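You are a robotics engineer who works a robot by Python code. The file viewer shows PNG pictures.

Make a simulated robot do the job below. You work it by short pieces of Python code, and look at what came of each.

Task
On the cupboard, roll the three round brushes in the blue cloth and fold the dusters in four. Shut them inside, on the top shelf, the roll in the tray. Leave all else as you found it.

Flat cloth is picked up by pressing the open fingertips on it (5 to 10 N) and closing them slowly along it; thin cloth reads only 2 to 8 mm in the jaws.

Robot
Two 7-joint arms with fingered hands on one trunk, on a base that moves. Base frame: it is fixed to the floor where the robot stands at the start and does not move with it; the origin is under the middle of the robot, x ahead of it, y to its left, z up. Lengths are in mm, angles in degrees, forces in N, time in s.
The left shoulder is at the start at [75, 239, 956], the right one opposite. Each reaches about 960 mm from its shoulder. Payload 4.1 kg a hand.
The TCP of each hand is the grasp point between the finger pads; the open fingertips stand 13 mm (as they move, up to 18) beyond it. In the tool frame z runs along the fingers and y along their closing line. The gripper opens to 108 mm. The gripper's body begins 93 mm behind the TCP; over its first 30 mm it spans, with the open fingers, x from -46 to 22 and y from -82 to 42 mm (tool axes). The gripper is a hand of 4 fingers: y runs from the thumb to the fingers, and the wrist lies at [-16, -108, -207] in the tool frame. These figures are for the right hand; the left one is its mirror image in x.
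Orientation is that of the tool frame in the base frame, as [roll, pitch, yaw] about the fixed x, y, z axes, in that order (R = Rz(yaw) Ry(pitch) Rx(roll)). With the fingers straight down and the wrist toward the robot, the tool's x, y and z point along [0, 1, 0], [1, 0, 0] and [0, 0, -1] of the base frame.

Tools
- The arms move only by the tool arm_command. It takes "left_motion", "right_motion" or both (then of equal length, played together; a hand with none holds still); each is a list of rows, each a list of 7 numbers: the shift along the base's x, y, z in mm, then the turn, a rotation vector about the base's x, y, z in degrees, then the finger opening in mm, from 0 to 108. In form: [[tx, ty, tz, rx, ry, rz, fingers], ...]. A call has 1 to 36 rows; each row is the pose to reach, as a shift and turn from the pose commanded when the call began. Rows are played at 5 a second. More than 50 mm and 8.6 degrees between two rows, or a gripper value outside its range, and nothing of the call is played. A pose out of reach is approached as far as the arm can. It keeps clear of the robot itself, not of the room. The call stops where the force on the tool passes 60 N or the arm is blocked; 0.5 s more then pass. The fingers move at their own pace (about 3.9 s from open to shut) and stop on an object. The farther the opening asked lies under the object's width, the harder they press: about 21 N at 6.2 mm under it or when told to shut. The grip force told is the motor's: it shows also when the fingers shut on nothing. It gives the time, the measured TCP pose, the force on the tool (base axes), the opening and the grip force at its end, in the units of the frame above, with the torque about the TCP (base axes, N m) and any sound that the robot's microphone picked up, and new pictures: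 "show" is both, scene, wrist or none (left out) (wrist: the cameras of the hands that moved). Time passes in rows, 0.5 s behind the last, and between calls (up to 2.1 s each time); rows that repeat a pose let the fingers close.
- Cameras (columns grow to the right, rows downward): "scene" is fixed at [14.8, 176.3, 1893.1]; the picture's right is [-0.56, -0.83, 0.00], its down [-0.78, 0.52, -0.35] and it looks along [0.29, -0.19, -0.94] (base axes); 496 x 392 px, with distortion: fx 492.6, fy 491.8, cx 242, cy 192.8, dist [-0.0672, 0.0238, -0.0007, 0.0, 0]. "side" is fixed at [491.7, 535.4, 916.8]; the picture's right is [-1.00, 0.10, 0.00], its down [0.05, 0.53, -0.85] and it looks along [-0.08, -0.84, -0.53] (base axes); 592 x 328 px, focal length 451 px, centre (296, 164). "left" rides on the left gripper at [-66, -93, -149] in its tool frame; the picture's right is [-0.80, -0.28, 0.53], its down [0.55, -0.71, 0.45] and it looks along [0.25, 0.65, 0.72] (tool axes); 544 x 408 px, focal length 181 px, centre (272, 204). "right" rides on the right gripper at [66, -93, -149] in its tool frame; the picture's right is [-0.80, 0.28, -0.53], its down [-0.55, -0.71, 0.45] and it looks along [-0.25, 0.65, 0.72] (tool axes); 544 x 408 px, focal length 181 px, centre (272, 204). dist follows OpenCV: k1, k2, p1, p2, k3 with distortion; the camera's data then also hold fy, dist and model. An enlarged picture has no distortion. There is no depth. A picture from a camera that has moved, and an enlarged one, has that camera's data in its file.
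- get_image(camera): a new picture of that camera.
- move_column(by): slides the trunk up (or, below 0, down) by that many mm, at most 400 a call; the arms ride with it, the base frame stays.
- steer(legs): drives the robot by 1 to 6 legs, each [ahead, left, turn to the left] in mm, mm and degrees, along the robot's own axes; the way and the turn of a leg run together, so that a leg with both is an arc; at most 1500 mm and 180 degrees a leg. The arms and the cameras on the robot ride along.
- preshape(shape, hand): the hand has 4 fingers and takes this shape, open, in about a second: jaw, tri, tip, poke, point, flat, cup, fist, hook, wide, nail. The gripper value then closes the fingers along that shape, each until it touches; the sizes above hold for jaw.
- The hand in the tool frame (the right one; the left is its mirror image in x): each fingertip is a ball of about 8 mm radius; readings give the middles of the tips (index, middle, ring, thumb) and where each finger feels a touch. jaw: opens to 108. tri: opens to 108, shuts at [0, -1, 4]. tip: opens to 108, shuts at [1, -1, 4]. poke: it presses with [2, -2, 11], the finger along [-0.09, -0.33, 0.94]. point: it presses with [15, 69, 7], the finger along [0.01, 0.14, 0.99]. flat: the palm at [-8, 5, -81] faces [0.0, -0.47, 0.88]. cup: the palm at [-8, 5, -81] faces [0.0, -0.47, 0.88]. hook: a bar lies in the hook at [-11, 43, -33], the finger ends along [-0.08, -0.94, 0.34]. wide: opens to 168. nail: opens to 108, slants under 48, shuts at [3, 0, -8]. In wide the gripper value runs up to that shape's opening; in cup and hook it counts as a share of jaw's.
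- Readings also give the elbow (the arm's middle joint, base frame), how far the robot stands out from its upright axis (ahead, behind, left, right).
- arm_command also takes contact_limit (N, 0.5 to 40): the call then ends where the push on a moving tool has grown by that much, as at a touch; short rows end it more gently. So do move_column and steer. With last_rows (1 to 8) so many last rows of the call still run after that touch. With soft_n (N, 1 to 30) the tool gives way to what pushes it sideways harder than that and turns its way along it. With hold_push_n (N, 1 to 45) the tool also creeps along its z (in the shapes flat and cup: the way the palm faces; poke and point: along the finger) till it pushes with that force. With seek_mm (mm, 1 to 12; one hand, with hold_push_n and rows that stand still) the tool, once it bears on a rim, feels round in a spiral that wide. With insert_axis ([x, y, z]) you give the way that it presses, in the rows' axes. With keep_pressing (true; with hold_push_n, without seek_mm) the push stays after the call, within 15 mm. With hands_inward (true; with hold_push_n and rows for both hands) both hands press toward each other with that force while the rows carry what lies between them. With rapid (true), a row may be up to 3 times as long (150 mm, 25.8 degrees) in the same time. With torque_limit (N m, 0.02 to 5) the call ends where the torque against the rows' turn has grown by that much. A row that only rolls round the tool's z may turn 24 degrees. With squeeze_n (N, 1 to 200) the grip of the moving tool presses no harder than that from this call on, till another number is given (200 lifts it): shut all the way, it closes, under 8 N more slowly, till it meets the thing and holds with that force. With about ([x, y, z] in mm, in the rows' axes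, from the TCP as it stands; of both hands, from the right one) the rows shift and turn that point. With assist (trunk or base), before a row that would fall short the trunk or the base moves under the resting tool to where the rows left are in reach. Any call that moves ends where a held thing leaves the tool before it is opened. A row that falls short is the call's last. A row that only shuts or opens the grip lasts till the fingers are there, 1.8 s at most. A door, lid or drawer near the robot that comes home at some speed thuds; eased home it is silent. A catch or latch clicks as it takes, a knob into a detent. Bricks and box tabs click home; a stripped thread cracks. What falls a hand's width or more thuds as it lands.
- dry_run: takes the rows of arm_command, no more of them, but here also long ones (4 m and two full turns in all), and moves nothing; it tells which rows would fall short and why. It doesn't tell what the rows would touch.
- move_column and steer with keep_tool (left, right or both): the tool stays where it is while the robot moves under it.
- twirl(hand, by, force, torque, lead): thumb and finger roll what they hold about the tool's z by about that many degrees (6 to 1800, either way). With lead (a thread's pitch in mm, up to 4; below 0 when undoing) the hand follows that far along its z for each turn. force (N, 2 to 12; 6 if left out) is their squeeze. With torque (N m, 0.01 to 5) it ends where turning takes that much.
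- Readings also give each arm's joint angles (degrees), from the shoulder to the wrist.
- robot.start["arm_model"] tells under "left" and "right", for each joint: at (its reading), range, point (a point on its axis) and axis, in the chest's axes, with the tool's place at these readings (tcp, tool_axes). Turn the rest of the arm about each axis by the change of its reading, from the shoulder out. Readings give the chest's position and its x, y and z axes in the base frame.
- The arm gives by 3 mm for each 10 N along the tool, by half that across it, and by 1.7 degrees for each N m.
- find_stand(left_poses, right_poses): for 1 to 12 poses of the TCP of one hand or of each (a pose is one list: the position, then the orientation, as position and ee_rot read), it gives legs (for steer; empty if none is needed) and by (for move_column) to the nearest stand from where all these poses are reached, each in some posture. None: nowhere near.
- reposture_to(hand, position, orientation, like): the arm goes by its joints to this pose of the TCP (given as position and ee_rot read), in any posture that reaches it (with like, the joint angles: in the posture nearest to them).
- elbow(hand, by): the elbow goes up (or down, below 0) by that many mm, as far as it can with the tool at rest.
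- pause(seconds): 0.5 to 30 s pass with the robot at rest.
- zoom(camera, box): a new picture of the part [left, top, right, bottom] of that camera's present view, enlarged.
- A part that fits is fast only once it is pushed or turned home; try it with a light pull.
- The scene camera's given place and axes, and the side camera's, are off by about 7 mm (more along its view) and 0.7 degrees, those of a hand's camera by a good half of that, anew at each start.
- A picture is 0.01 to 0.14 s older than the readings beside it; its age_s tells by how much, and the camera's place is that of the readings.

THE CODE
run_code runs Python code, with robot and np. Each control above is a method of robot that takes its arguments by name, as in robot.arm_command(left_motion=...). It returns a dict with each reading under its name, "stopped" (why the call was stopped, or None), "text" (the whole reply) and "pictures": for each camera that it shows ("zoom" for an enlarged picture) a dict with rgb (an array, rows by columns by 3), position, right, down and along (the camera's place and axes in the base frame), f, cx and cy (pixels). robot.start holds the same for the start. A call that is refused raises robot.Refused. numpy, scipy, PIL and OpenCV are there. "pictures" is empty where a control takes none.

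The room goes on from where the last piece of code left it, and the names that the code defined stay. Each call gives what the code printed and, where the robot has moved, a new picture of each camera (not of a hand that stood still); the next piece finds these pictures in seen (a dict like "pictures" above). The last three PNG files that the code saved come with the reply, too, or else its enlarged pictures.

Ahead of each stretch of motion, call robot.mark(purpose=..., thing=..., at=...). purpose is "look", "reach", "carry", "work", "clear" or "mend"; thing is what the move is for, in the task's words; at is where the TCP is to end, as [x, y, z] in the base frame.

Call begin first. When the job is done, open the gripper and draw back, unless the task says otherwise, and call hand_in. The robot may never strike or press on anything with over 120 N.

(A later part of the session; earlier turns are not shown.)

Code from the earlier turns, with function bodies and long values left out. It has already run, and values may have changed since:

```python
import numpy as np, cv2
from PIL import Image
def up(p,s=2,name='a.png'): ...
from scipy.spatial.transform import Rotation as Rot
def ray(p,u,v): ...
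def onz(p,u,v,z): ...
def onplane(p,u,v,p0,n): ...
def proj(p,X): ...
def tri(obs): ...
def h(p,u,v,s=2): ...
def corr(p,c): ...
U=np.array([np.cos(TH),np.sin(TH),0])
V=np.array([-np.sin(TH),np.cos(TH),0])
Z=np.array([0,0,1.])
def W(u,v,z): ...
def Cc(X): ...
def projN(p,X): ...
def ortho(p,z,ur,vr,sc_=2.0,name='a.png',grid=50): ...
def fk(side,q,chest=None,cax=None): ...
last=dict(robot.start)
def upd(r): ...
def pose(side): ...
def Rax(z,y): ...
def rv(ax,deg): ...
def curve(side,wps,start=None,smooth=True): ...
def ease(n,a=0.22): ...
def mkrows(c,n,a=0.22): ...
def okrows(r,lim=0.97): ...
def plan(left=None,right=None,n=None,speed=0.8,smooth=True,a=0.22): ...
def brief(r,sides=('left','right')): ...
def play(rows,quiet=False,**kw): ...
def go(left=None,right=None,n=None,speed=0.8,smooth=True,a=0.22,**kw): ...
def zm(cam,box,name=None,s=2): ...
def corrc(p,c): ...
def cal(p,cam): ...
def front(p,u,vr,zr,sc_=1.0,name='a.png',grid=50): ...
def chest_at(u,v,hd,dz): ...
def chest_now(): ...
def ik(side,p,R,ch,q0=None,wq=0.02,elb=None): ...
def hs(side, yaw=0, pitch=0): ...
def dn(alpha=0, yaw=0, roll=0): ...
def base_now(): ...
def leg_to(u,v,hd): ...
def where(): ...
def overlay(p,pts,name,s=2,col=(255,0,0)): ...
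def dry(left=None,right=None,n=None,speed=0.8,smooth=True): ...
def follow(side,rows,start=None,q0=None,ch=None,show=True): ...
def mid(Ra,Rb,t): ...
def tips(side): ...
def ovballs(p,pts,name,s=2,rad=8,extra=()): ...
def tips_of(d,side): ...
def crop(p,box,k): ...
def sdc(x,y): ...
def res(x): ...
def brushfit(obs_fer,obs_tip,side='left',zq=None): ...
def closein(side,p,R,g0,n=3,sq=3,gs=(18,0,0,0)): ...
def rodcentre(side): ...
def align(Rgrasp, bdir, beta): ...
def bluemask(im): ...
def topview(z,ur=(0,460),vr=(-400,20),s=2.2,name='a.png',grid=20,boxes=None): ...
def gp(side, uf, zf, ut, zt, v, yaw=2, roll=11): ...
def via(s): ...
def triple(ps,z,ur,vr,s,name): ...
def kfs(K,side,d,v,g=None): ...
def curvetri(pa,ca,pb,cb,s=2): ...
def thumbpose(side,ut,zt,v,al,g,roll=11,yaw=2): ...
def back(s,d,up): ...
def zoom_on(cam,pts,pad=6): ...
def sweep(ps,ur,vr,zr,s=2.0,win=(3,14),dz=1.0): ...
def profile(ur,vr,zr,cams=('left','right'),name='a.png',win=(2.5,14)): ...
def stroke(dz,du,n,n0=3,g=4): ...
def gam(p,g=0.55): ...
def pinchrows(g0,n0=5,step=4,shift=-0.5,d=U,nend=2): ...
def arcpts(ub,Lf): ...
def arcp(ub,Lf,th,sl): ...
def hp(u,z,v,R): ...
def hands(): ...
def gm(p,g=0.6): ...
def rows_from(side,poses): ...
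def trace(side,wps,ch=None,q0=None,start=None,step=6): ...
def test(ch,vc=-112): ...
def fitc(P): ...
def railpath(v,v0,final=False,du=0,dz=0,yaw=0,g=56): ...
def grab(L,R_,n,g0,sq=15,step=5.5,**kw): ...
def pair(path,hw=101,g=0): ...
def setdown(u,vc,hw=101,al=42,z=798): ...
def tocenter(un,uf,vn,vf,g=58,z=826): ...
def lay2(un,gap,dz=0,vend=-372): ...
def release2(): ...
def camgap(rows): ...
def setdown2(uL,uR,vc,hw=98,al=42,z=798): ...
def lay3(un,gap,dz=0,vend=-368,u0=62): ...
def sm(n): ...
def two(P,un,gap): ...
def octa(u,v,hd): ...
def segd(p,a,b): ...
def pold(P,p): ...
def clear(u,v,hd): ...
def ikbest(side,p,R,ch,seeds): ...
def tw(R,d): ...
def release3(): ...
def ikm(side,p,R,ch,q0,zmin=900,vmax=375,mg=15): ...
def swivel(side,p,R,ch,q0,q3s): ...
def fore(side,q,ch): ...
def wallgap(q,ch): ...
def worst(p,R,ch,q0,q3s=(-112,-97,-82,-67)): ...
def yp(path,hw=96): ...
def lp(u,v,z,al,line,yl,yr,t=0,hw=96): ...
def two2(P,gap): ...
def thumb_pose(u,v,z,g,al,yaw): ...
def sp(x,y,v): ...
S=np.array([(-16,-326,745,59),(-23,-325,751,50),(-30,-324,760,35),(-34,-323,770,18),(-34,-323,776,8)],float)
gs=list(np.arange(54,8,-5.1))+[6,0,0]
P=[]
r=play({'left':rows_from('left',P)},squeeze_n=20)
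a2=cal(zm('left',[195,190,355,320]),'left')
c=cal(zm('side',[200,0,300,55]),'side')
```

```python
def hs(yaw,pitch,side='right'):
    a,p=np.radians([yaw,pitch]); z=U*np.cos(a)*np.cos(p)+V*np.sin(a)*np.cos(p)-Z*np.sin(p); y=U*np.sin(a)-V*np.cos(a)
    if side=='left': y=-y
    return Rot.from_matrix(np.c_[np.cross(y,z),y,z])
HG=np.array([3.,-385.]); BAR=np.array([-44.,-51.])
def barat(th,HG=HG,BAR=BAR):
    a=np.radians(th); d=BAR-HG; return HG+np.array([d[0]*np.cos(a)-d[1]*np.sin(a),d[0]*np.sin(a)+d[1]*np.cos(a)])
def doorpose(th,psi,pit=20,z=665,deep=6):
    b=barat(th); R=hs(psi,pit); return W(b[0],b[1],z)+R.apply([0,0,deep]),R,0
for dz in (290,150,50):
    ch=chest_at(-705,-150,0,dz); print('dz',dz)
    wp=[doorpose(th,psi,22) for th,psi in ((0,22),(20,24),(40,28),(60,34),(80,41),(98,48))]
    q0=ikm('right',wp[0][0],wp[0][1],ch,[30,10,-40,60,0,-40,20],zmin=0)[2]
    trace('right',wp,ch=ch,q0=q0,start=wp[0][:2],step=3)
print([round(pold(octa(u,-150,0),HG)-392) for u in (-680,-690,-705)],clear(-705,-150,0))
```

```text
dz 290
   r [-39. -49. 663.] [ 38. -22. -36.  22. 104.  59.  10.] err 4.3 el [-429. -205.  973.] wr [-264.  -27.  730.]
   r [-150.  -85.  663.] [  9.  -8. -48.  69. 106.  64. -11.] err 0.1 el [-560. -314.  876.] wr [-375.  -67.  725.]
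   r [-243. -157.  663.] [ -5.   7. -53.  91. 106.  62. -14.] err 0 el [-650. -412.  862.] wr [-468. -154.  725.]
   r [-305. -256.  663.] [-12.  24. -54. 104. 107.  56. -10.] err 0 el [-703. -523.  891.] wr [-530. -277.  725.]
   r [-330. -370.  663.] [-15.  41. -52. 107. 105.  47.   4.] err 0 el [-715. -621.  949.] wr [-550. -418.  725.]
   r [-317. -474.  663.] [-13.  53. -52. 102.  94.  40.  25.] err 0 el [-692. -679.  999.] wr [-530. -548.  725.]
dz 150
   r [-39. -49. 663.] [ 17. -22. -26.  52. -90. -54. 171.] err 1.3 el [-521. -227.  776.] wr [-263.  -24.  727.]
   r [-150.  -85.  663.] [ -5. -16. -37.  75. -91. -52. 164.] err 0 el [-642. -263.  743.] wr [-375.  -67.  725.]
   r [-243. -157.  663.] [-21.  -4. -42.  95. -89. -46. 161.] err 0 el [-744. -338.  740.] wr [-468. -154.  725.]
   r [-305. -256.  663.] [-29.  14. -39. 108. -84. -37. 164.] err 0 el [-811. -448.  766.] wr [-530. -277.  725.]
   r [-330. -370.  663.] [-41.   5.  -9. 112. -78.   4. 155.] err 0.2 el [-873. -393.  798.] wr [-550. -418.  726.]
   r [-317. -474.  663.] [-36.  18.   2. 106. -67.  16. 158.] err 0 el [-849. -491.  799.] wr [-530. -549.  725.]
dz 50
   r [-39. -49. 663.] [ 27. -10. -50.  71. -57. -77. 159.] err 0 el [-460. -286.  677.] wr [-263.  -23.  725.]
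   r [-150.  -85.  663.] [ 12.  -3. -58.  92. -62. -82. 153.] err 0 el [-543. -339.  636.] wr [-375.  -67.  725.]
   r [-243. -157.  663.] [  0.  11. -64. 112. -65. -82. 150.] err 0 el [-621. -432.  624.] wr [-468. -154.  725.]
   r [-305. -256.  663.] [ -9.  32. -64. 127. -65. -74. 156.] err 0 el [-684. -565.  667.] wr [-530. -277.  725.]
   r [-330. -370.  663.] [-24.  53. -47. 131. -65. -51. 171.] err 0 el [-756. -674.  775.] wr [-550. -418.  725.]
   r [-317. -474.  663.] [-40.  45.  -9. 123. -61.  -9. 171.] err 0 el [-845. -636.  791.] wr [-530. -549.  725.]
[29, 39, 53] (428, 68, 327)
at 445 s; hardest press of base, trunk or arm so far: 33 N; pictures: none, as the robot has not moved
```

```python
def doorpose(th,psi,pit=20,z=665,deep=6):
    b=barat(th); R=hs(psi,pit,'left'); return W(b[0],b[1],z)+R.apply([0,0,deep]),R,0
for dz in (290,150,50):
  for pit in (30,):
    ch=chest_at(-700,-150,0,dz); print('dz',dz,pit)
    wp=[doorpose(th,psi,pit) for th,psi in ((0,5),(20,10),(40,18),(60,27),(80,37),(98,48))]
    q0=ikm('right',wp[0][0],wp[0][1],ch,[40,30,-70,60,90,-50,-30],zmin=0)[2]
    trace('right',wp,ch=ch,q0=q0,start=wp[0][:2],step=3)
```

```text
dz 290 30
   r [-39. -51. 662.] [ 22.  -2. -44.  59.  19.  -9. -76.] err 0 el [-470. -342.  898.] wr [-200. -173.  780.]
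   r [-150.  -86.  662.] [  7.   9. -50.  83.  15. -14. -75.] err 0 el [-560. -421.  869.] wr [-300. -223.  779.]
   r [-243. -158.  662.] [  2.  27. -59.  98.  20.  -9. -75.] err 0 el [-598. -540.  894.] wr [-372. -314.  779.]
   r [-305. -256.  662.] [  6.  48. -73. 104.  24.   6. -73.] err 0 el [-580. -653.  971.] wr [-409. -430.  780.]
   r [-330. -370.  662.] [ 19.  62. -92.  96.  19.  31. -64.] err 0 el [-532. -709. 1056.] wr [-402. -560.  780.]
   r [-318. -474.  662.] [  29.   65. -104.   76.   10.   56.  -57.] err 0 el [-492. -712. 1086.] wr [-352. -674.  780.]
dz 150 30
   r [-39. -51. 662.] [ 25.   8. -51.  85.   5. -29. -49.] err 0 el [-445. -407.  767.] wr [-200. -173.  779.]
   r [-150.  -86.  662.] [ 14.  18. -56. 105.   2. -32. -50.] err 0 el [-518. -479.  749.] wr [-300. -223.  779.]
   r [-243. -158.  662.] [  7.  36. -61. 120.   5. -26. -52.] err 0 el [-569. -589.  783.] wr [-372. -314.  779.]
   r [-305. -256.  662.] [  5.  58. -66. 127.  11.  -7. -55.] err 0 el [-587. -700.  883.] wr [-409. -430.  779.]
   r [-330. -370.  662.] [ 16.  78. -81. 119.   9.  22. -51.] err 0 el [-561. -754. 1006.] wr [-402. -560.  779.]
   r [-318. -474.  662.] [ 27.  83. -91. 100.  -2.  50. -43.] err 0 el [-537. -759. 1049.] wr [-352. -674.  779.]
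dz 50 30
   r [-39. -51. 662.] [ 34.  15. -55.  99.   6. -41. -37.] err 0 el [-391. -443.  705.] wr [-200. -173.  779.]
   r [-150.  -86.  662.] [ 24.  24. -60. 119.   2. -45. -38.] err 0 el [-454. -508.  684.] wr [-300. -223.  779.]
   r [-243. -158.  662.] [ 15.  41. -62. 135.   5. -39. -41.] err 0 el [-516. -613.  714.] wr [-372. -314.  779.]
   r [-305. -256.  662.] [ 10.  66. -64. 141.  11. -16. -46.] err 0 el [-568. -725.  830.] wr [-409. -430.  779.]
   r [-330. -370.  662.] [ 19.  90. -78. 133.   8.  19. -44.] err 0 el [-572. -769.  984.] wr [-402. -560.  779.]
   r [-318. -474.  662.] [ 28.  95. -85. 112.  -5.  50. -34.] err 0 el [-566. -768. 1022.] wr [-352. -674.  779.]
at 445 s; hardest press of base, trunk or arm so far: 33 N; pictures: none, as the robot has not moved
```

```python
R0_=dn(0,55,0)
R_=[(W(36,-325,812),R0_,10),(W(58,-326,817),R0_,10),(W(85,-327,823),R0_,10),(W(112,-327,826),R0_,10),(W(130,-322,845),R0_,14),(W(138,-300,885),dn(-5,58,0),20)]
robot.mark(purpose='work',thing='yellow duster, smooth its rear edge',at=W(138,-300,885).tolist())
r=go(None,R_,n=11)
pl,pr=hands()
b=zm('right',[20,130,330,400],'a.png',2)
triple([pr],812,(-100,220),(-480,-160),2.5,'c.png')
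a2=cal(zm('left',[195,170,365,320]),'left'); Image.fromarray(gam(a2,0.6)).resize((1088,816),Image.BICUBIC).save('b.png')
```

```text
t 448.9 stopped None
right C [ 137.8 -299.4  883.4] rot [-174.9, 0.4, 127.8] F [1.2, 0.2, -3.3] w 18.5 gf 0.2 q [67.6, 56.6, -87.4, 113.2, 60.9, -39.6, 23.5] elb [ -81.5 -653.  1210. ]
  | right joints allow a turn about the tool's z of: [140.0, -190.0]
  | hardest press of base, trunk or arm so far: 33 N
  | stops so far: 3
at 449 s; hardest press of base, trunk or arm so far: 33 N; pictures: scene, right, side, a.png, c.png, b.png
```

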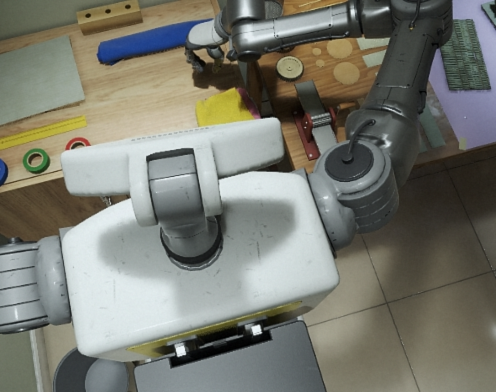

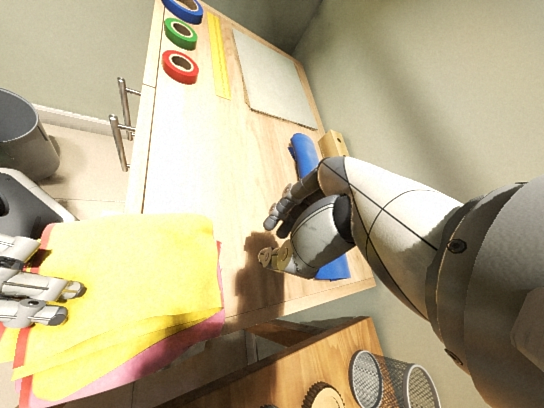

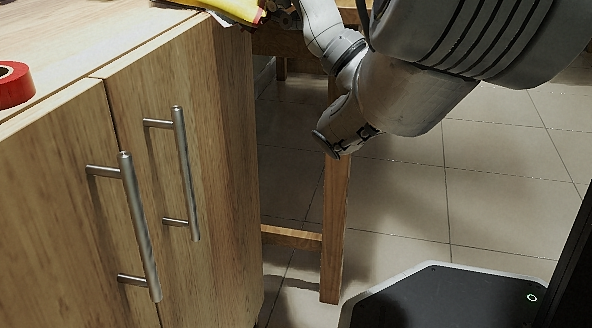

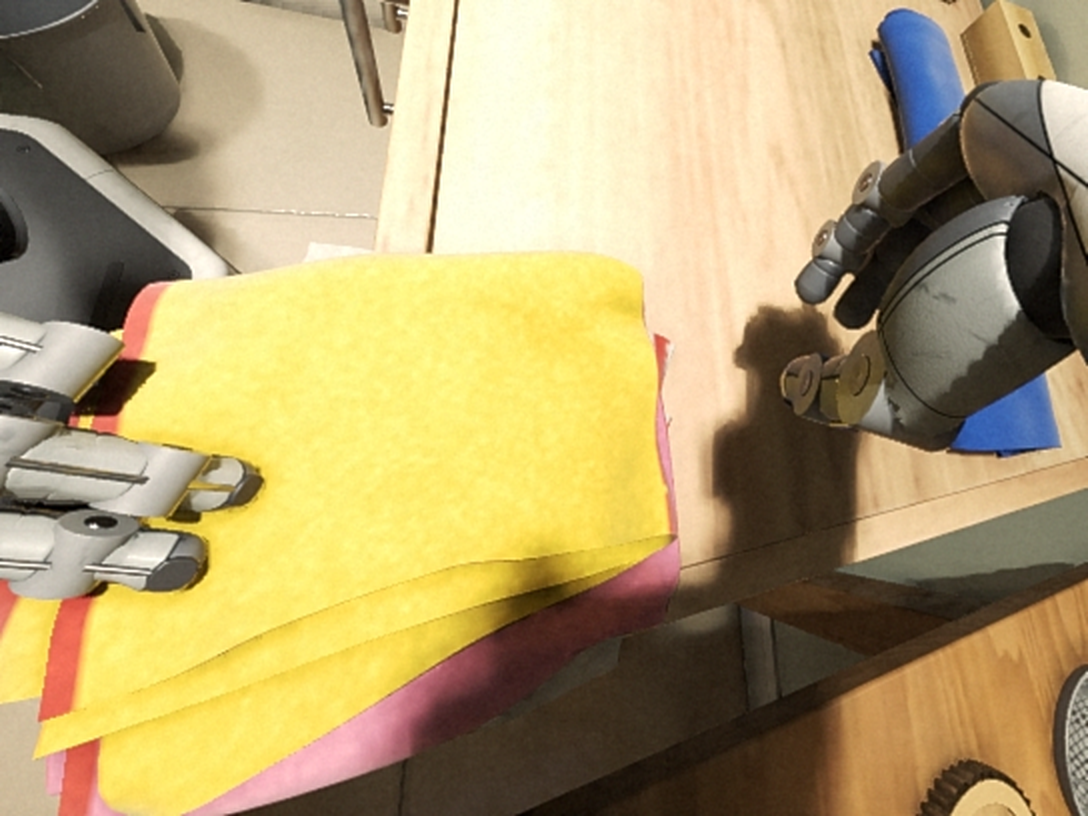

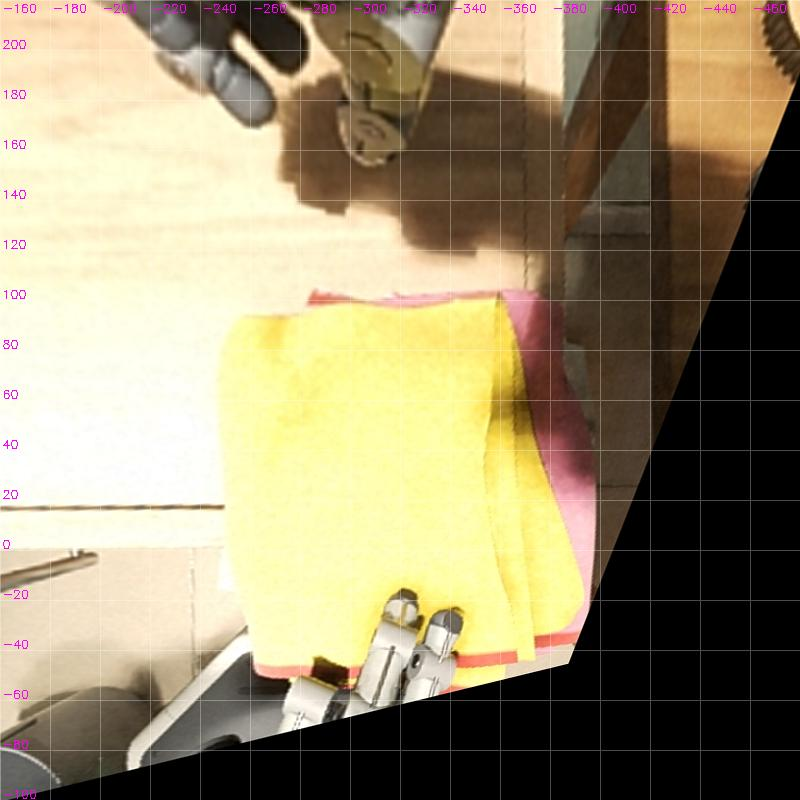

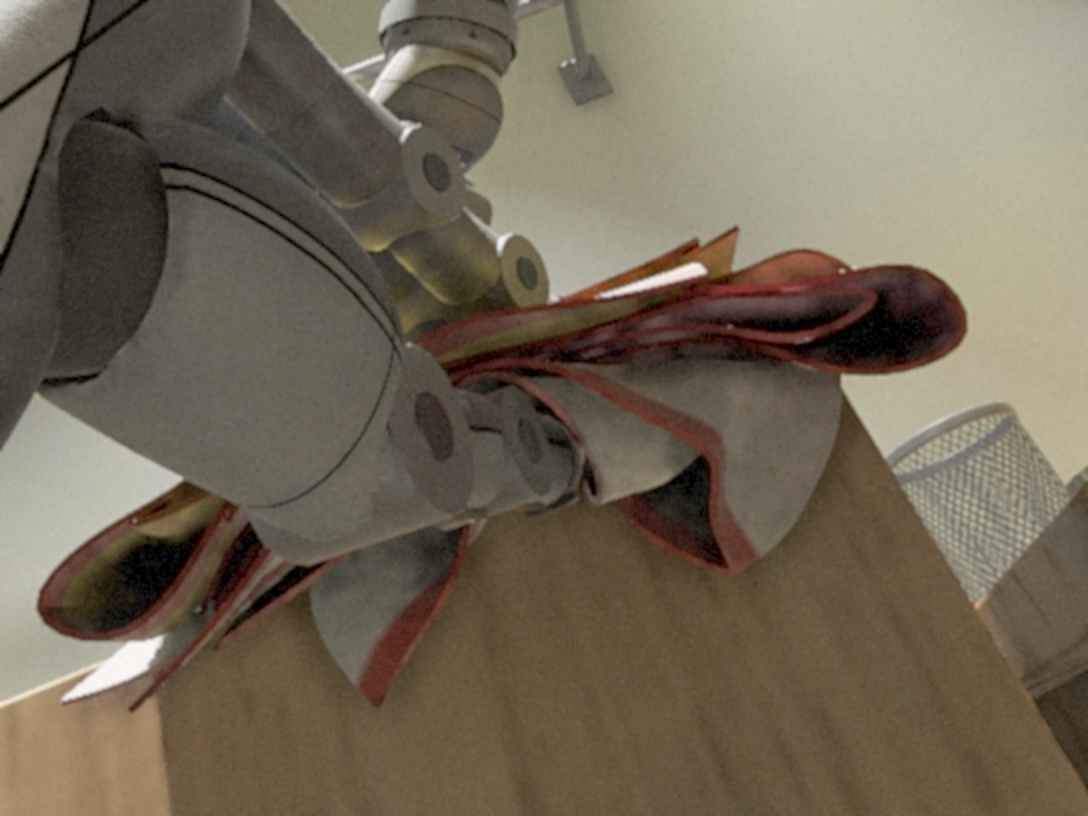

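```python
L=[(W(-32,-325,825),dn(85,-20,0),0),(W(-12,-320,880),dn(82,-19,0),0),(W(12,-305,935),dn(78,-17,0),0)]
R_=[(W(175,-280,905),dn(-12,64,0),24),(W(215,-245,935),rv(V,-14)*dn(-12,72,0),30)]
rows=plan(L,R_,n=12); print(camgap(rows)); ok=dry(L,R_,12); o=follow('left',rows['left']); o=follow('right',rows['right'])
if ok:
    robot.mark(purpose='carry',thing='the stack of folded dusters, off the door',at=W(12,-305,935).tolist())
    r=play(rows)
    a2=zm('left',[170,170,410,400]); Image.fromarray(gam(a2,0.7)).resize((1088,816),Image.BICUBIC).save('b.png')
    b=zm('right',[0,130,330,400],'a.png',2)
```

```text
[180. 181. 181. 181. 174. 162. 149. 137. 124. 110. 100.  95.]
12 rows: every row is in reach
   [  15.    2.  -76.   54. -122.  -81.  140.] 0.0 0.0 [-289.   42.  876.] [-232. -236.  703.]
   [  15.    6.  -75.   66. -119.  -75.  132.] 0.0 0.0 [-287.   66.  876.] [-227. -236.  751.]
   [  15.    8.  -73.   77. -115.  -68.  125.] 0.0 0.0 [-283.   83.  878.] [-215. -233.  802.]
   [  14.   10.  -70.   86. -109.  -62.  116.] 0.0 0.0 [-284.   94.  878.] [-203. -227.  854.]
   [  14.   10.  -68.   89. -106.  -60.  113.] 0.0 0.0 [-284.   97.  878.] [-198. -224.  872.]
   [ 69.  56. -88. 112.  64. -40.  21.] 0.0 0.0 [ -72. -648. 1213.] [ 110. -378. 1103.]
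   [ 75.  50. -88. 104.  78. -45.   9.] 0.0 0.0 [ -43. -609. 1234.] [ 155. -349. 1126.]
   [ 77.  48. -88. 102.  76. -45.   7.] 0.0 0.0 [ -34. -595. 1240.] [ 163. -331. 1141.]
   [ 78.  47. -88. 102.  69. -44.   7.] 0.0 0.0 [ -30. -587. 1240.] [ 159. -315. 1150.]
   [ 78.  47. -88. 103.  66. -43.   7.] 0.0 0.0 [ -29. -585. 1239.] [ 157. -310. 1152.]
t 451.8 stopped None
left C [  12.2 -304.6  934.6] rot [101.8, 0.2, 53.0] F [-3.3, 1.3, 0.9] w 0.0 gf 19.6 q [15.5, 10.4, -69.9, 89.2, -105.0, -61.8, 112.4] elb [-278.5   99.9  880. ]
right C [ 214.9 -244.4  934.7] rot [-172.2, 13.0, 141.9] F [-2.2, -2.1, -4.8] w 27.7 gf 0.0 q [79.0, 47.0, -89.5, 102.9, 67.1, -42.4, 7.3] elb [ -31.4 -582.8 1248. ]
  | left joints allow a turn about the tool's z of: [220.0, -50.0]
  | right joints allow a turn about the tool's z of: [160.0, -170.0]
  | hardest press of base, trunk or arm so far: 33 N
  | stops so far: 3
at 452 s; hardest press of base, trunk or arm so far: 33 N; pictures: scene, right, left, side, b.png, a.png
```

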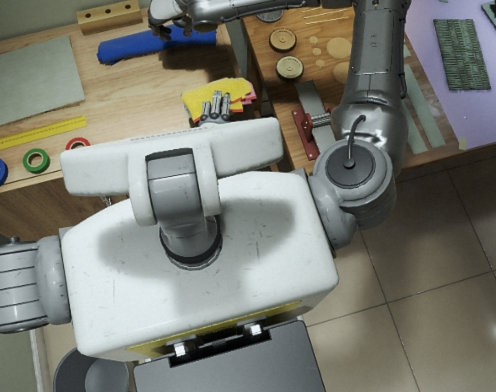

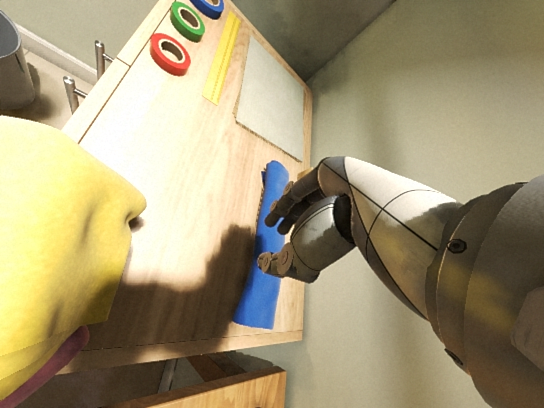

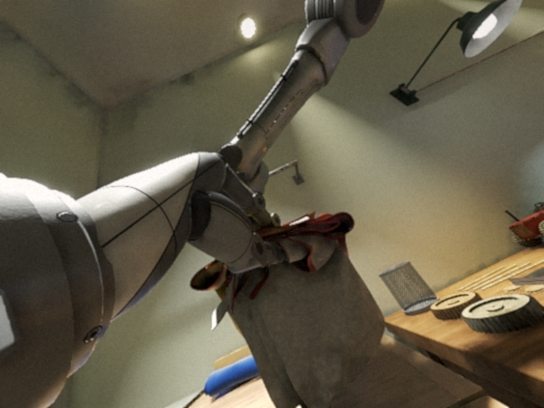

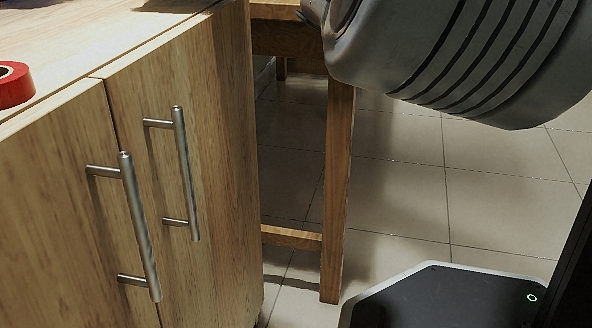

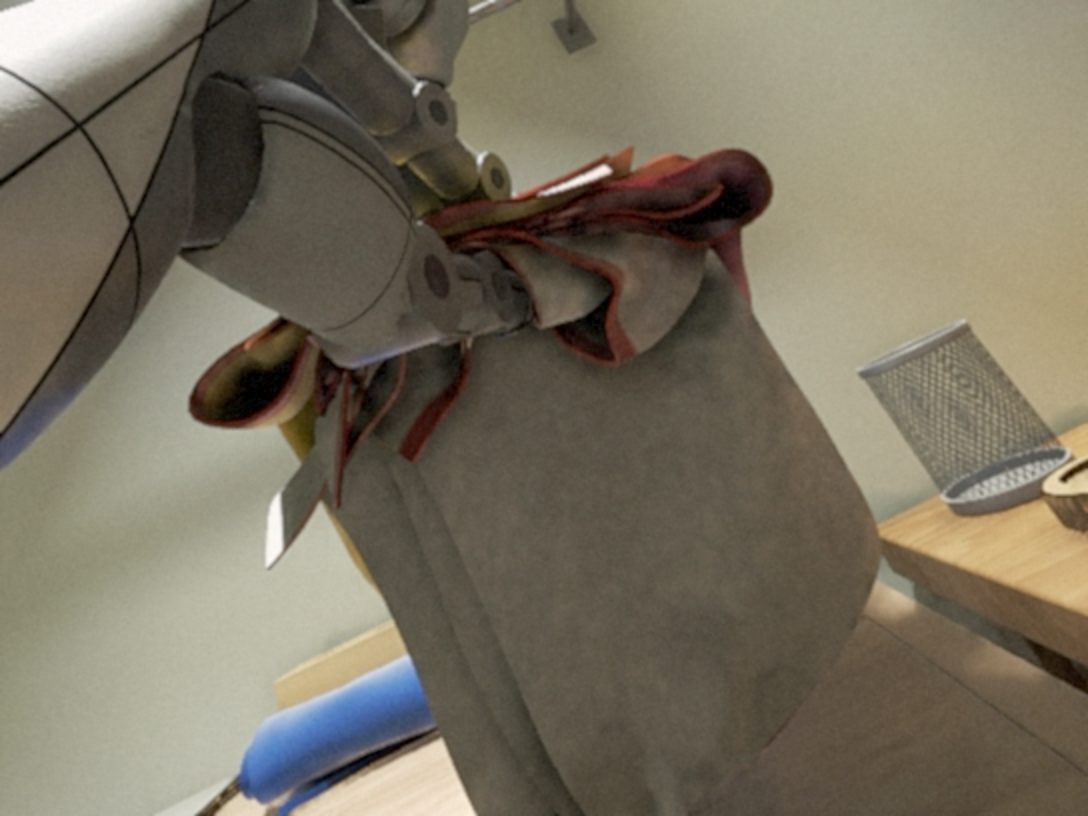

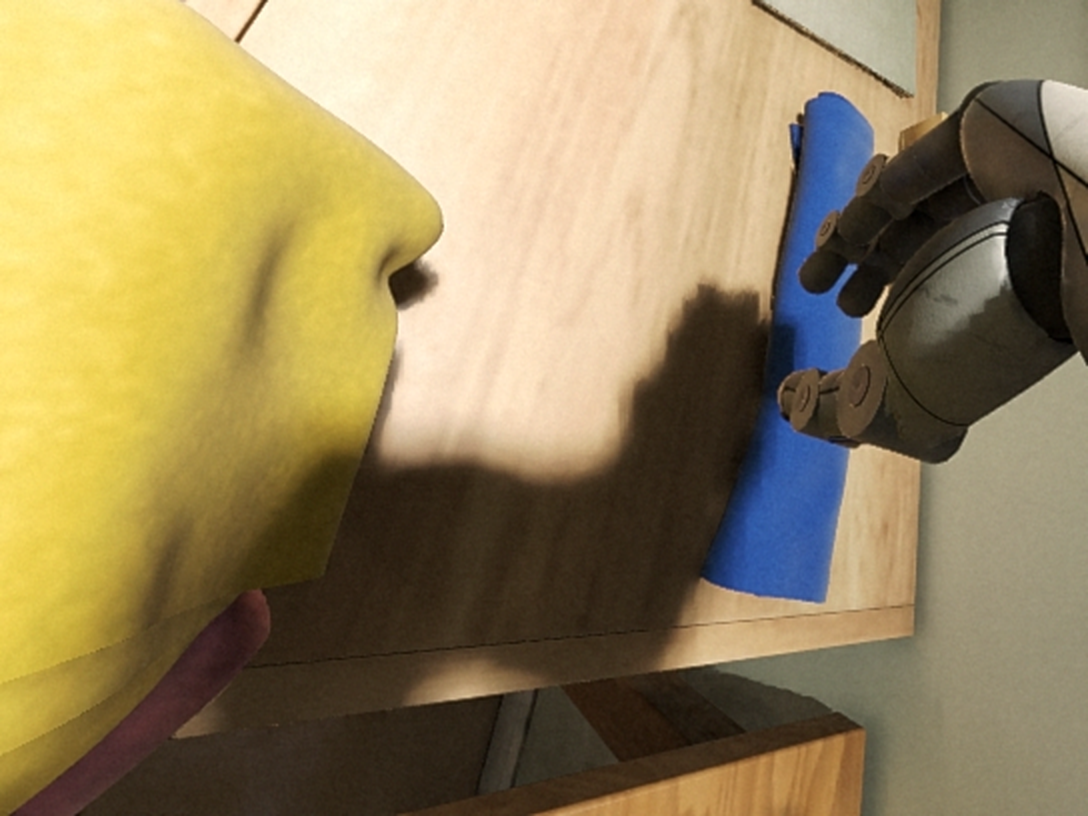

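```python
L=[(W(5,-200,948),dn(78,-12,0),0),(W(-8,-70,952),dn(78,-6,0),0),(W(-15,15,952),dn(78,-3,0),0)]
R_=[(W(222,-225,945),rv(V,-28)*dn(-8,82,0),34),(W(205,-190,945),hs(8,48,'left'),38),(W(160,-150,935),hs(8,36,'left'),40)]
rows=plan(L,R_,n=16); print(camgap(rows)); ok=dry(L,R_,16); o=follow('left',rows['left']); print([wallgap(x[0],chest_now())[0] for x in o]); o=follow('right',rows['right'])
```

```text
[ 94.  92.  92.  96. 103. 116. 134. 144. 145. 148. 152. 155. 150. 143.
 137. 135.]
16 rows: every row is in reach
   [  15.   11.  -70.   90. -105.  -62.  112.] 0.0 0.0 [-278.  107.  880.] [-199. -216.  873.]
   [  12.   18.  -68.   98. -104.  -62.  110.] 0.0 0.0 [-296.  154.  884.] [-207. -166.  882.]
   [   9.   27.  -66.  105. -103.  -64.  111.] 0.0 0.0 [-317.  207.  897.] [-217. -109.  887.]
   [   6.   35.  -64.  110. -103.  -67.  114.] 0.0 0.0 [-340.  259.  919.] [-227.  -51.  889.]
   [   3.   44.  -61.  113. -102.  -70.  119.] 0.0 0.0 [-361.  309.  951.] [-235.    8.  889.]
   [   1.   49.  -60.  114. -102.  -71.  122.] 0.0 0.0 [-372.  335.  974.] [-239.   43.  889.]
   [   1.   49.  -60.  114. -102.  -71.  122.] 0.0 0.0 [-372.  335.  974.] [-239.   43.  889.]
[393, 381, 364, 346, 328, 309, 290, 271, 253, 234, 216, 197, 178, 163, 153, 148]
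   [ 79.  47. -90. 103.  66. -42.   7.] 0.0 0.0 [ -28. -584. 1245.] [ 156. -309. 1152.]
   [ 76.  48. -89. 106.  54. -39.   7.] 0.0 0.0 [ -33. -592. 1232.] [ 137. -306. 1149.]
   [ 73.  48. -88. 108.  42. -35.   5.] 0.0 0.0 [ -41. -603. 1212.] [ 116. -309. 1135.]
   [ 69.  49. -88. 109.  34. -29.  -1.] 0.0 0.0 [ -49. -611. 1196.] [ 103. -315. 1119.]
   [ 61.  47. -83. 111.  19. -30.  -2.] 0.0 0.0 [ -64. -612. 1145.] [  67. -302. 1095.]
   [ 53.  42. -79. 114.   4. -36.  -1.] 0.0 0.0 [ -83. -601. 1088.] [  19. -279. 1070.]
   [ 53.  42. -79. 114.   4. -36.  -1.] 0.0 0.0 [ -83. -601. 1088.] [  19. -279. 1070.]
at 452 s; hardest press of base, trunk or arm so far: 33 N; pictures: scene, side
```

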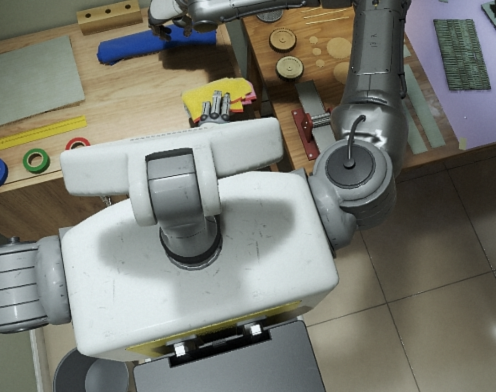

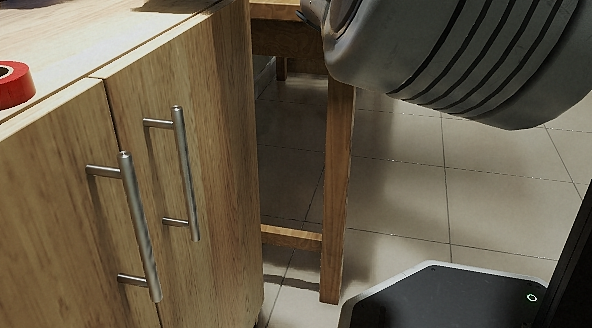

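```python
robot.mark(purpose='carry',thing='the stack of folded dusters, clear of the door',at=W(-255,35,952).tolist())
r=play(rows)
if not r['stopped']:
    robot.mark(purpose='reach',thing='handle of the right cupboard door',at=W(-39,-51,662).tolist())
    r=upd(robot.steer(legs=[leg_to(-700,-152,0)])); brief(r); where()
    pl,pr=hands()
    up(pr,2,'a.png'); s=cal(zm('scene',[60,130,200,240]),'scene'); up(s,2,'b.png')
```

```text
t 456.6 stopped None
left C [-15.2  14.6 952.3] rot [102.3, -0.1, 67.4] F [-3.5, 1.2, -0.1] w 0.0 gf 19.6 q [-0.2, 48.1, -58.6, 114.2, -102.1, -70.2, 121.7] elb [-381.6  331.6  970. ]
right C [ 159.3 -150.1  934.7] rot [179.3, 54.1, 167.6] F [0.1, 1.2, -7.2] w 38.0 gf 0.0 q [52.5, 42.4, -79.1, 113.8, 3.5, -35.0, -0.5] elb [ -87.8 -603.2 1089.9]
  | left joints allow a turn about the tool's z of: [130.0, -150.0]
  | right joints allow a turn about the tool's z of: [70.0, -100.0]
  | hardest press of base, trunk or arm so far: 33 N
  | stops so far: 3
t 463.2 stopped stopped in leg 1: the robot was blocked (the scanner: something stands in the base's way); the commanded pose is now the measured one
left C [-165.3   27.1  952.2] rot [102.3, -0.1, 67.2] F [-2.1, -0.1, -0.8] w 0.0 gf 19.7 q [-0.2, 48.1, -58.6, 114.2, -102.1, -70.2, 121.7] elb [-530.3  345.9  970. ]
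right C [   8.7 -138.9  934.8] rot [179.3, 54.1, 167.5] F [1.0, 0.3, -7.8] w 38.0 gf 0.0 q [52.5, 42.5, -79.1, 113.9, 3.6, -35.0, -0.5] elb [-240.3 -590.3 1090. ]
  | hardest press of base, trunk or arm so far: 33 N
  | stops so far: 4
  | stopped in leg 1: the robot was blocked (the scanner: something stands in the base's way); the commanded pose is now the measured one
base C [-612.1 -160.1 1245.8] hd -0.0 [-14.8, 216.5, -19.8]
at 463 s; hardest press of base, trunk or arm so far: 33 N; pictures: scene, right, left, side, a.png, b.png
```

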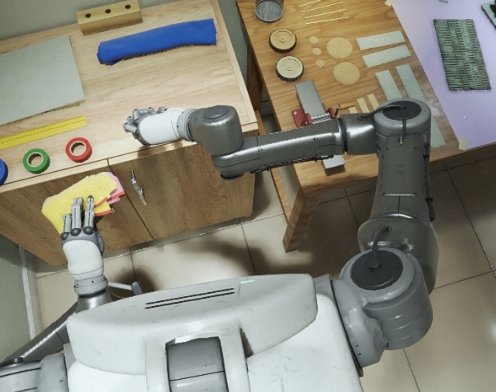

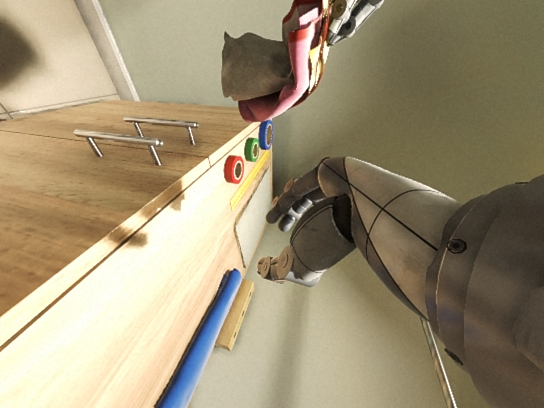

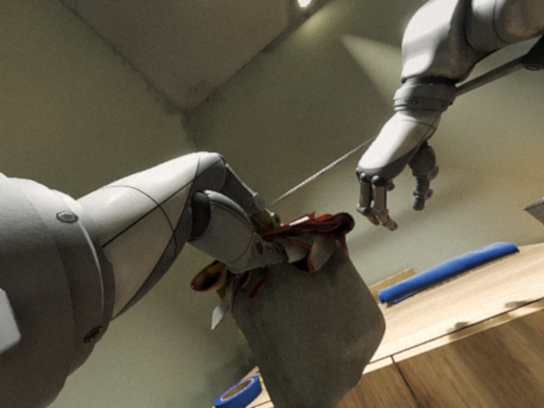

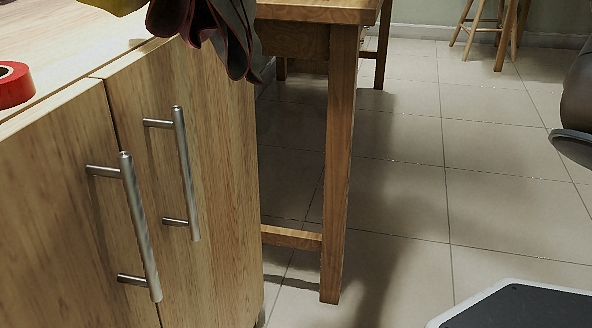

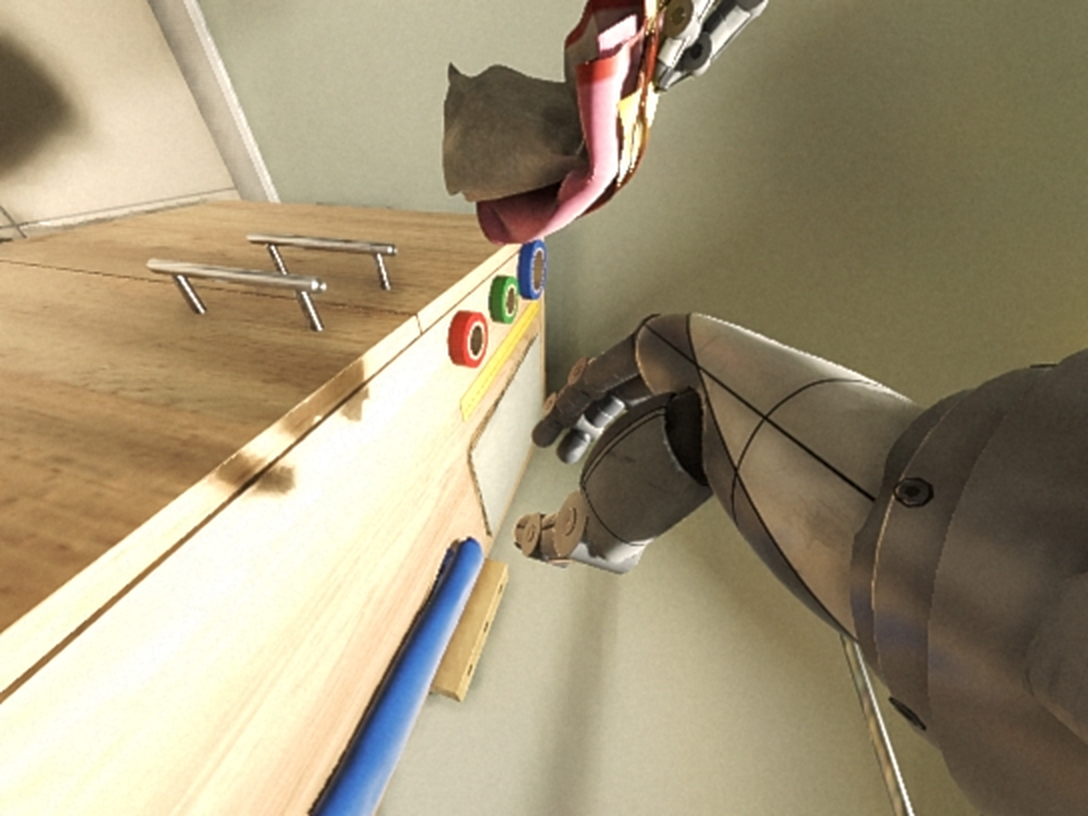

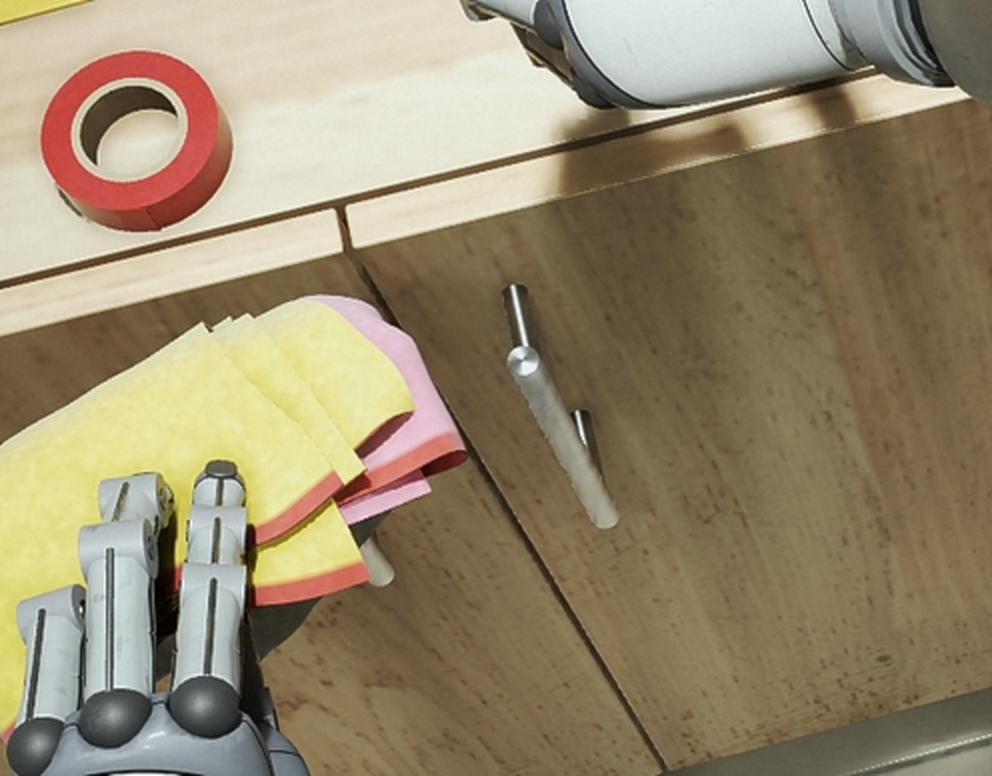

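```python
def fakecam(side,C,rot):
    p=W(*C); R=Rot.from_euler('xyz',rot,degrees=True); sg=1 if side=='right' else -1
    d=dict(position=p+R.apply([66*sg,-93,-149]),right=R.apply([-0.80,0.28*sg,-0.53*sg]),down=R.apply([-0.55*sg,-0.71,0.45]),along=R.apply([-0.25*sg,0.65,0.72]),f=181,cx=272,cy=204)
    return d
def fl(d,x,y,z=0):
    v=d['right']*(x-272)/181+d['down']*(y-204)/181+d['along']; return Cc(d['position']+v*(z-d['position'][2])/v[2]).round()
d1=fakecam('right',(92.5,-395.9,948.3),[175.2,-0.1,159.9]); d2=fakecam('right',(96.9,-368.3,806.7),[164.9,-0.2,160.2]); d3=fakecam('right',(93.7,-239,877.8),[-165.4,0,160.0])
print('post',fl(d1,100,114),fl(d2,68,124),fl(d3,106,54))
print('base button',fl(d1,90,150,250),fl(d2,77,157,250))
d4=fakecam('left',(-17.1,-396.6,948),[-175.1,-0.1,-20.1]); print('left view floor',[fl(d4,x,y) for x,y in((543,180),(543,100),(543,20),(450,20),(310,55),(365,10))])
print(last['text'][-700:])
s=zm('scene',[0,250,496,392],'a.png',2); s=zm('side',[380,130,592,328],'b.png',2)
```

```text
post [-887.  457.    0.] [-887.  438.    0.] [-903.  444.    0.]
base button [-539.   31.  250.] [-486.   61.  250.]
left view floor [array([-844., -463.,    0.]), array([-1150.,  -760.,     0.]), array([-1549., -1146.,     0.]), array([-1466., -1604.,     0.]), array([ -820., -2545.,     0.]), array([-1431., -2491.,     0.])]
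38.0
right_finger_force: 0.0
right_shape: tri
right_fingertips: [[8.7, 28.1, 5.0], [-8.6, 28.0, 4.6], [-26.4, -7.6, -59.7], [-3.1, -28.1, 2.5]]
right_joint angles: [52.5, 42.5, -79.1, 113.9, 3.6, -35.0, -0.5]
right_elbow: [195.0, -316.0, 1090.0]
trunk travel left (down, up): [-753.0, 187.0]
robot x, y, heading: [-14.8, 216.5, -19.8]
stands out: [650.0, 290.0, 590.0, 500.0]
chest position: [-8.2, 215.1, 1245.8]
chest axes: [[0.94, -0.3412, -0.0029], [0.3412, 0.94, -0.0006], [0.0029, -0.0005, 1.0]]
hardest press of base, trunk or arm so far: 33 N
stops so far: 4
stopped in leg 1: the robot was blocked (the scanner: something stands in the base's way); the commanded pose is now the measured one
at 463 s; hardest press of base, trunk or arm so far: 33 N; pictures: a.png, b.png
```

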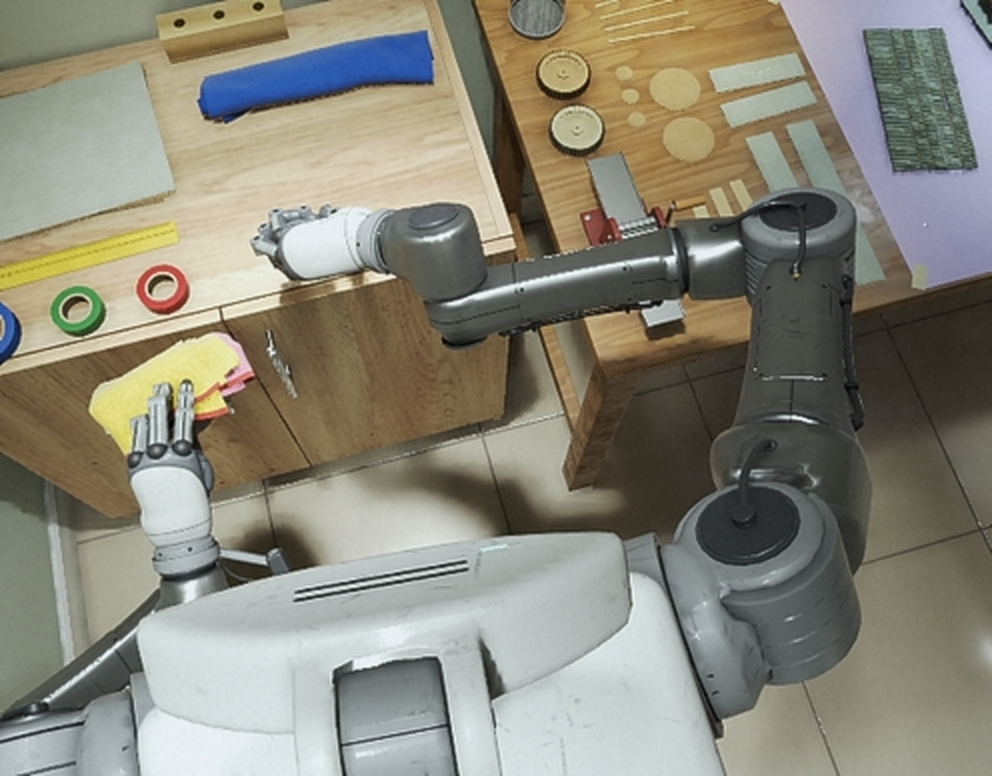

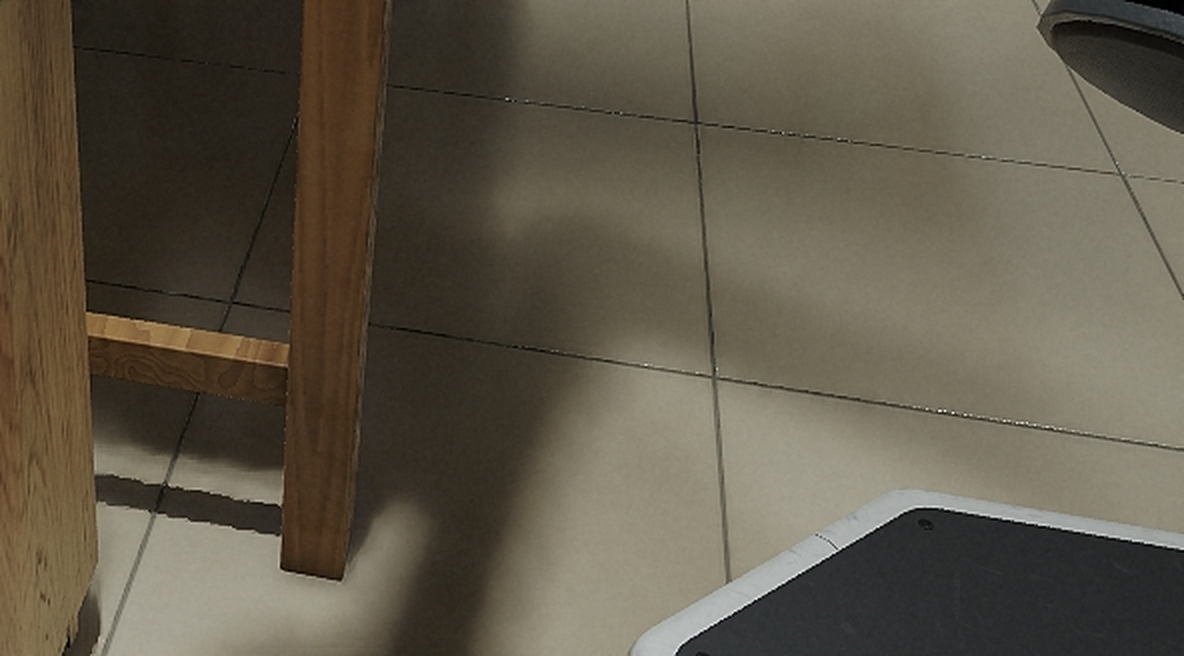

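```python
print(round(pold(octa(-705,-262,8),HG)-385),clear(-705,-262,8),leg_to(-705,-262,8))
r=upd(robot.steer(legs=[leg_to(-705,-262,8)])); brief(r); where()
```

```text
34 (410, 165, 277) [-99.8, -95.3, 8.05]
t 466.5 stopped stopped in leg 1: the robot was blocked (the scanner: something stands in the base's way); the commanded pose is now the measured one
left C [-179.    23.5  952.2] rot [102.3, -0.1, 68.1] F [-2.5, 1.2, -1.1] w 0.0 gf 20.3 q [-0.2, 48.1, -58.6, 114.2, -102.1, -70.2, 121.7] elb [-549.   335.9  970. ]
right C [  -2.4 -139.9  934.8] rot [179.3, 54.1, 168.3] F [1.3, 2.1, -6.2] w 38.0 gf 0.2 q [52.5, 42.5, -79.1, 113.9, 3.6, -35.0, -0.5] elb [-244.9 -595.2 1090. ]
  | hardest press of base, trunk or arm so far: 33 N
  | stops so far: 5
  | stopped in leg 1: the robot was blocked (the scanner: something stands in the base's way); the commanded pose is now the measured one
base C [-622.9 -170.4 1245.8] hd 0.8 [-22.5, 210.5, -19.3]
at 466 s; hardest press of base, trunk or arm so far: 33 N; pictures: scene, right, left, side
```

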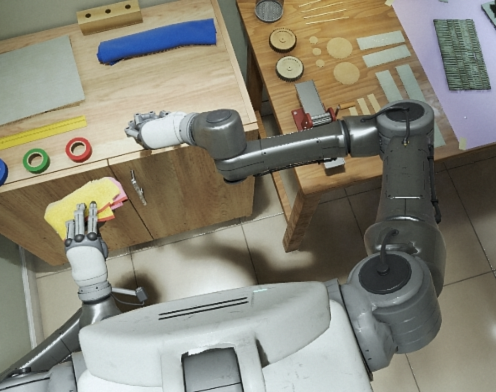

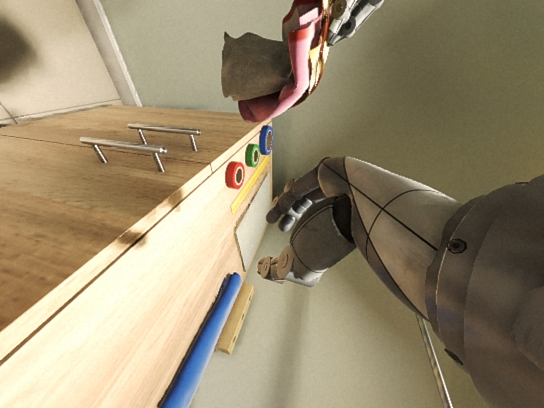

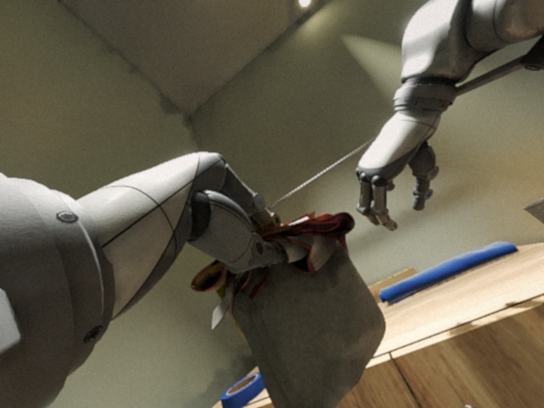

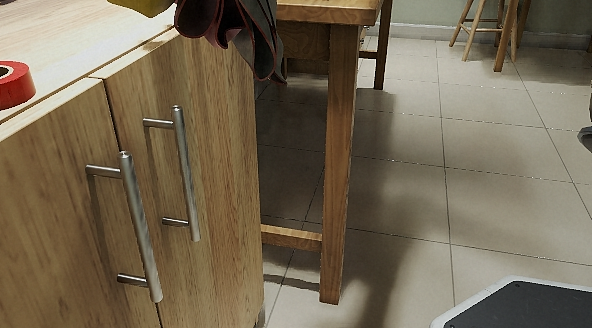

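```python
R_=[(W(-110,-330,975),hs(8,55,'left'),38),(W(-300,-560,960),hs(5,75,'left'),38),(W(-540,-660,925),dn(0,92,0),38),(W(-740,-650,900),dn(0,100,0),38)]
rows=plan(None,R_,n=26); ok=dry(None,R_,26); o=follow('right',rows['right'])
```

```text
26 rows: every row is in reach
   [ 53.  45. -79. 116.   5. -35.  -0.] 0.0 0.0 [-245. -607. 1100.] [-146. -285. 1076.]
   [ 56.  60. -82. 128.  16. -32.   1.] 0.0 0.0 [-276. -678. 1169.] [-168. -360. 1119.]
   [ 63.  82. -92. 140.  33. -21.  -6.] 0.0 0.0 [-357. -747. 1272.] [-205. -464. 1156.]
   [ 103.   98. -146.  143.   47.   -4.  -23.] 8.3 1.8 [-440. -759. 1376.] [-257. -570. 1157.]
   [  91.  117. -136.  125.  -39.   35.   54.] 0.0 0.0 [-567. -773. 1358.] [-317. -664. 1165.]
   [  83.  132. -136.  124.  -46.   48.   49.] 0.0 0.0 [-666. -747. 1365.] [-410. -715. 1154.]
   [  76.  142. -141.  118.  -48.   57.   38.] 0.0 0.0 [-726. -711. 1382.] [-509. -763. 1134.]
   [  47.  135. -146.  118.  -27.   43.   -2.] 0.1 0.0 [-668. -712. 1444.] [-621. -773. 1118.]
   [  22.  124. -146.  124.    4.   33.  -45.] 0.0 0.0 [-597. -741. 1432.] [-695. -757. 1108.]
   [  20.  123. -146.  124.    8.   33.  -51.] 0.0 0.0 [-592. -745. 1426.] [-705. -754. 1107.]
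at 466 s; hardest press of base, trunk or arm so far: 33 N; pictures: scene, side
```

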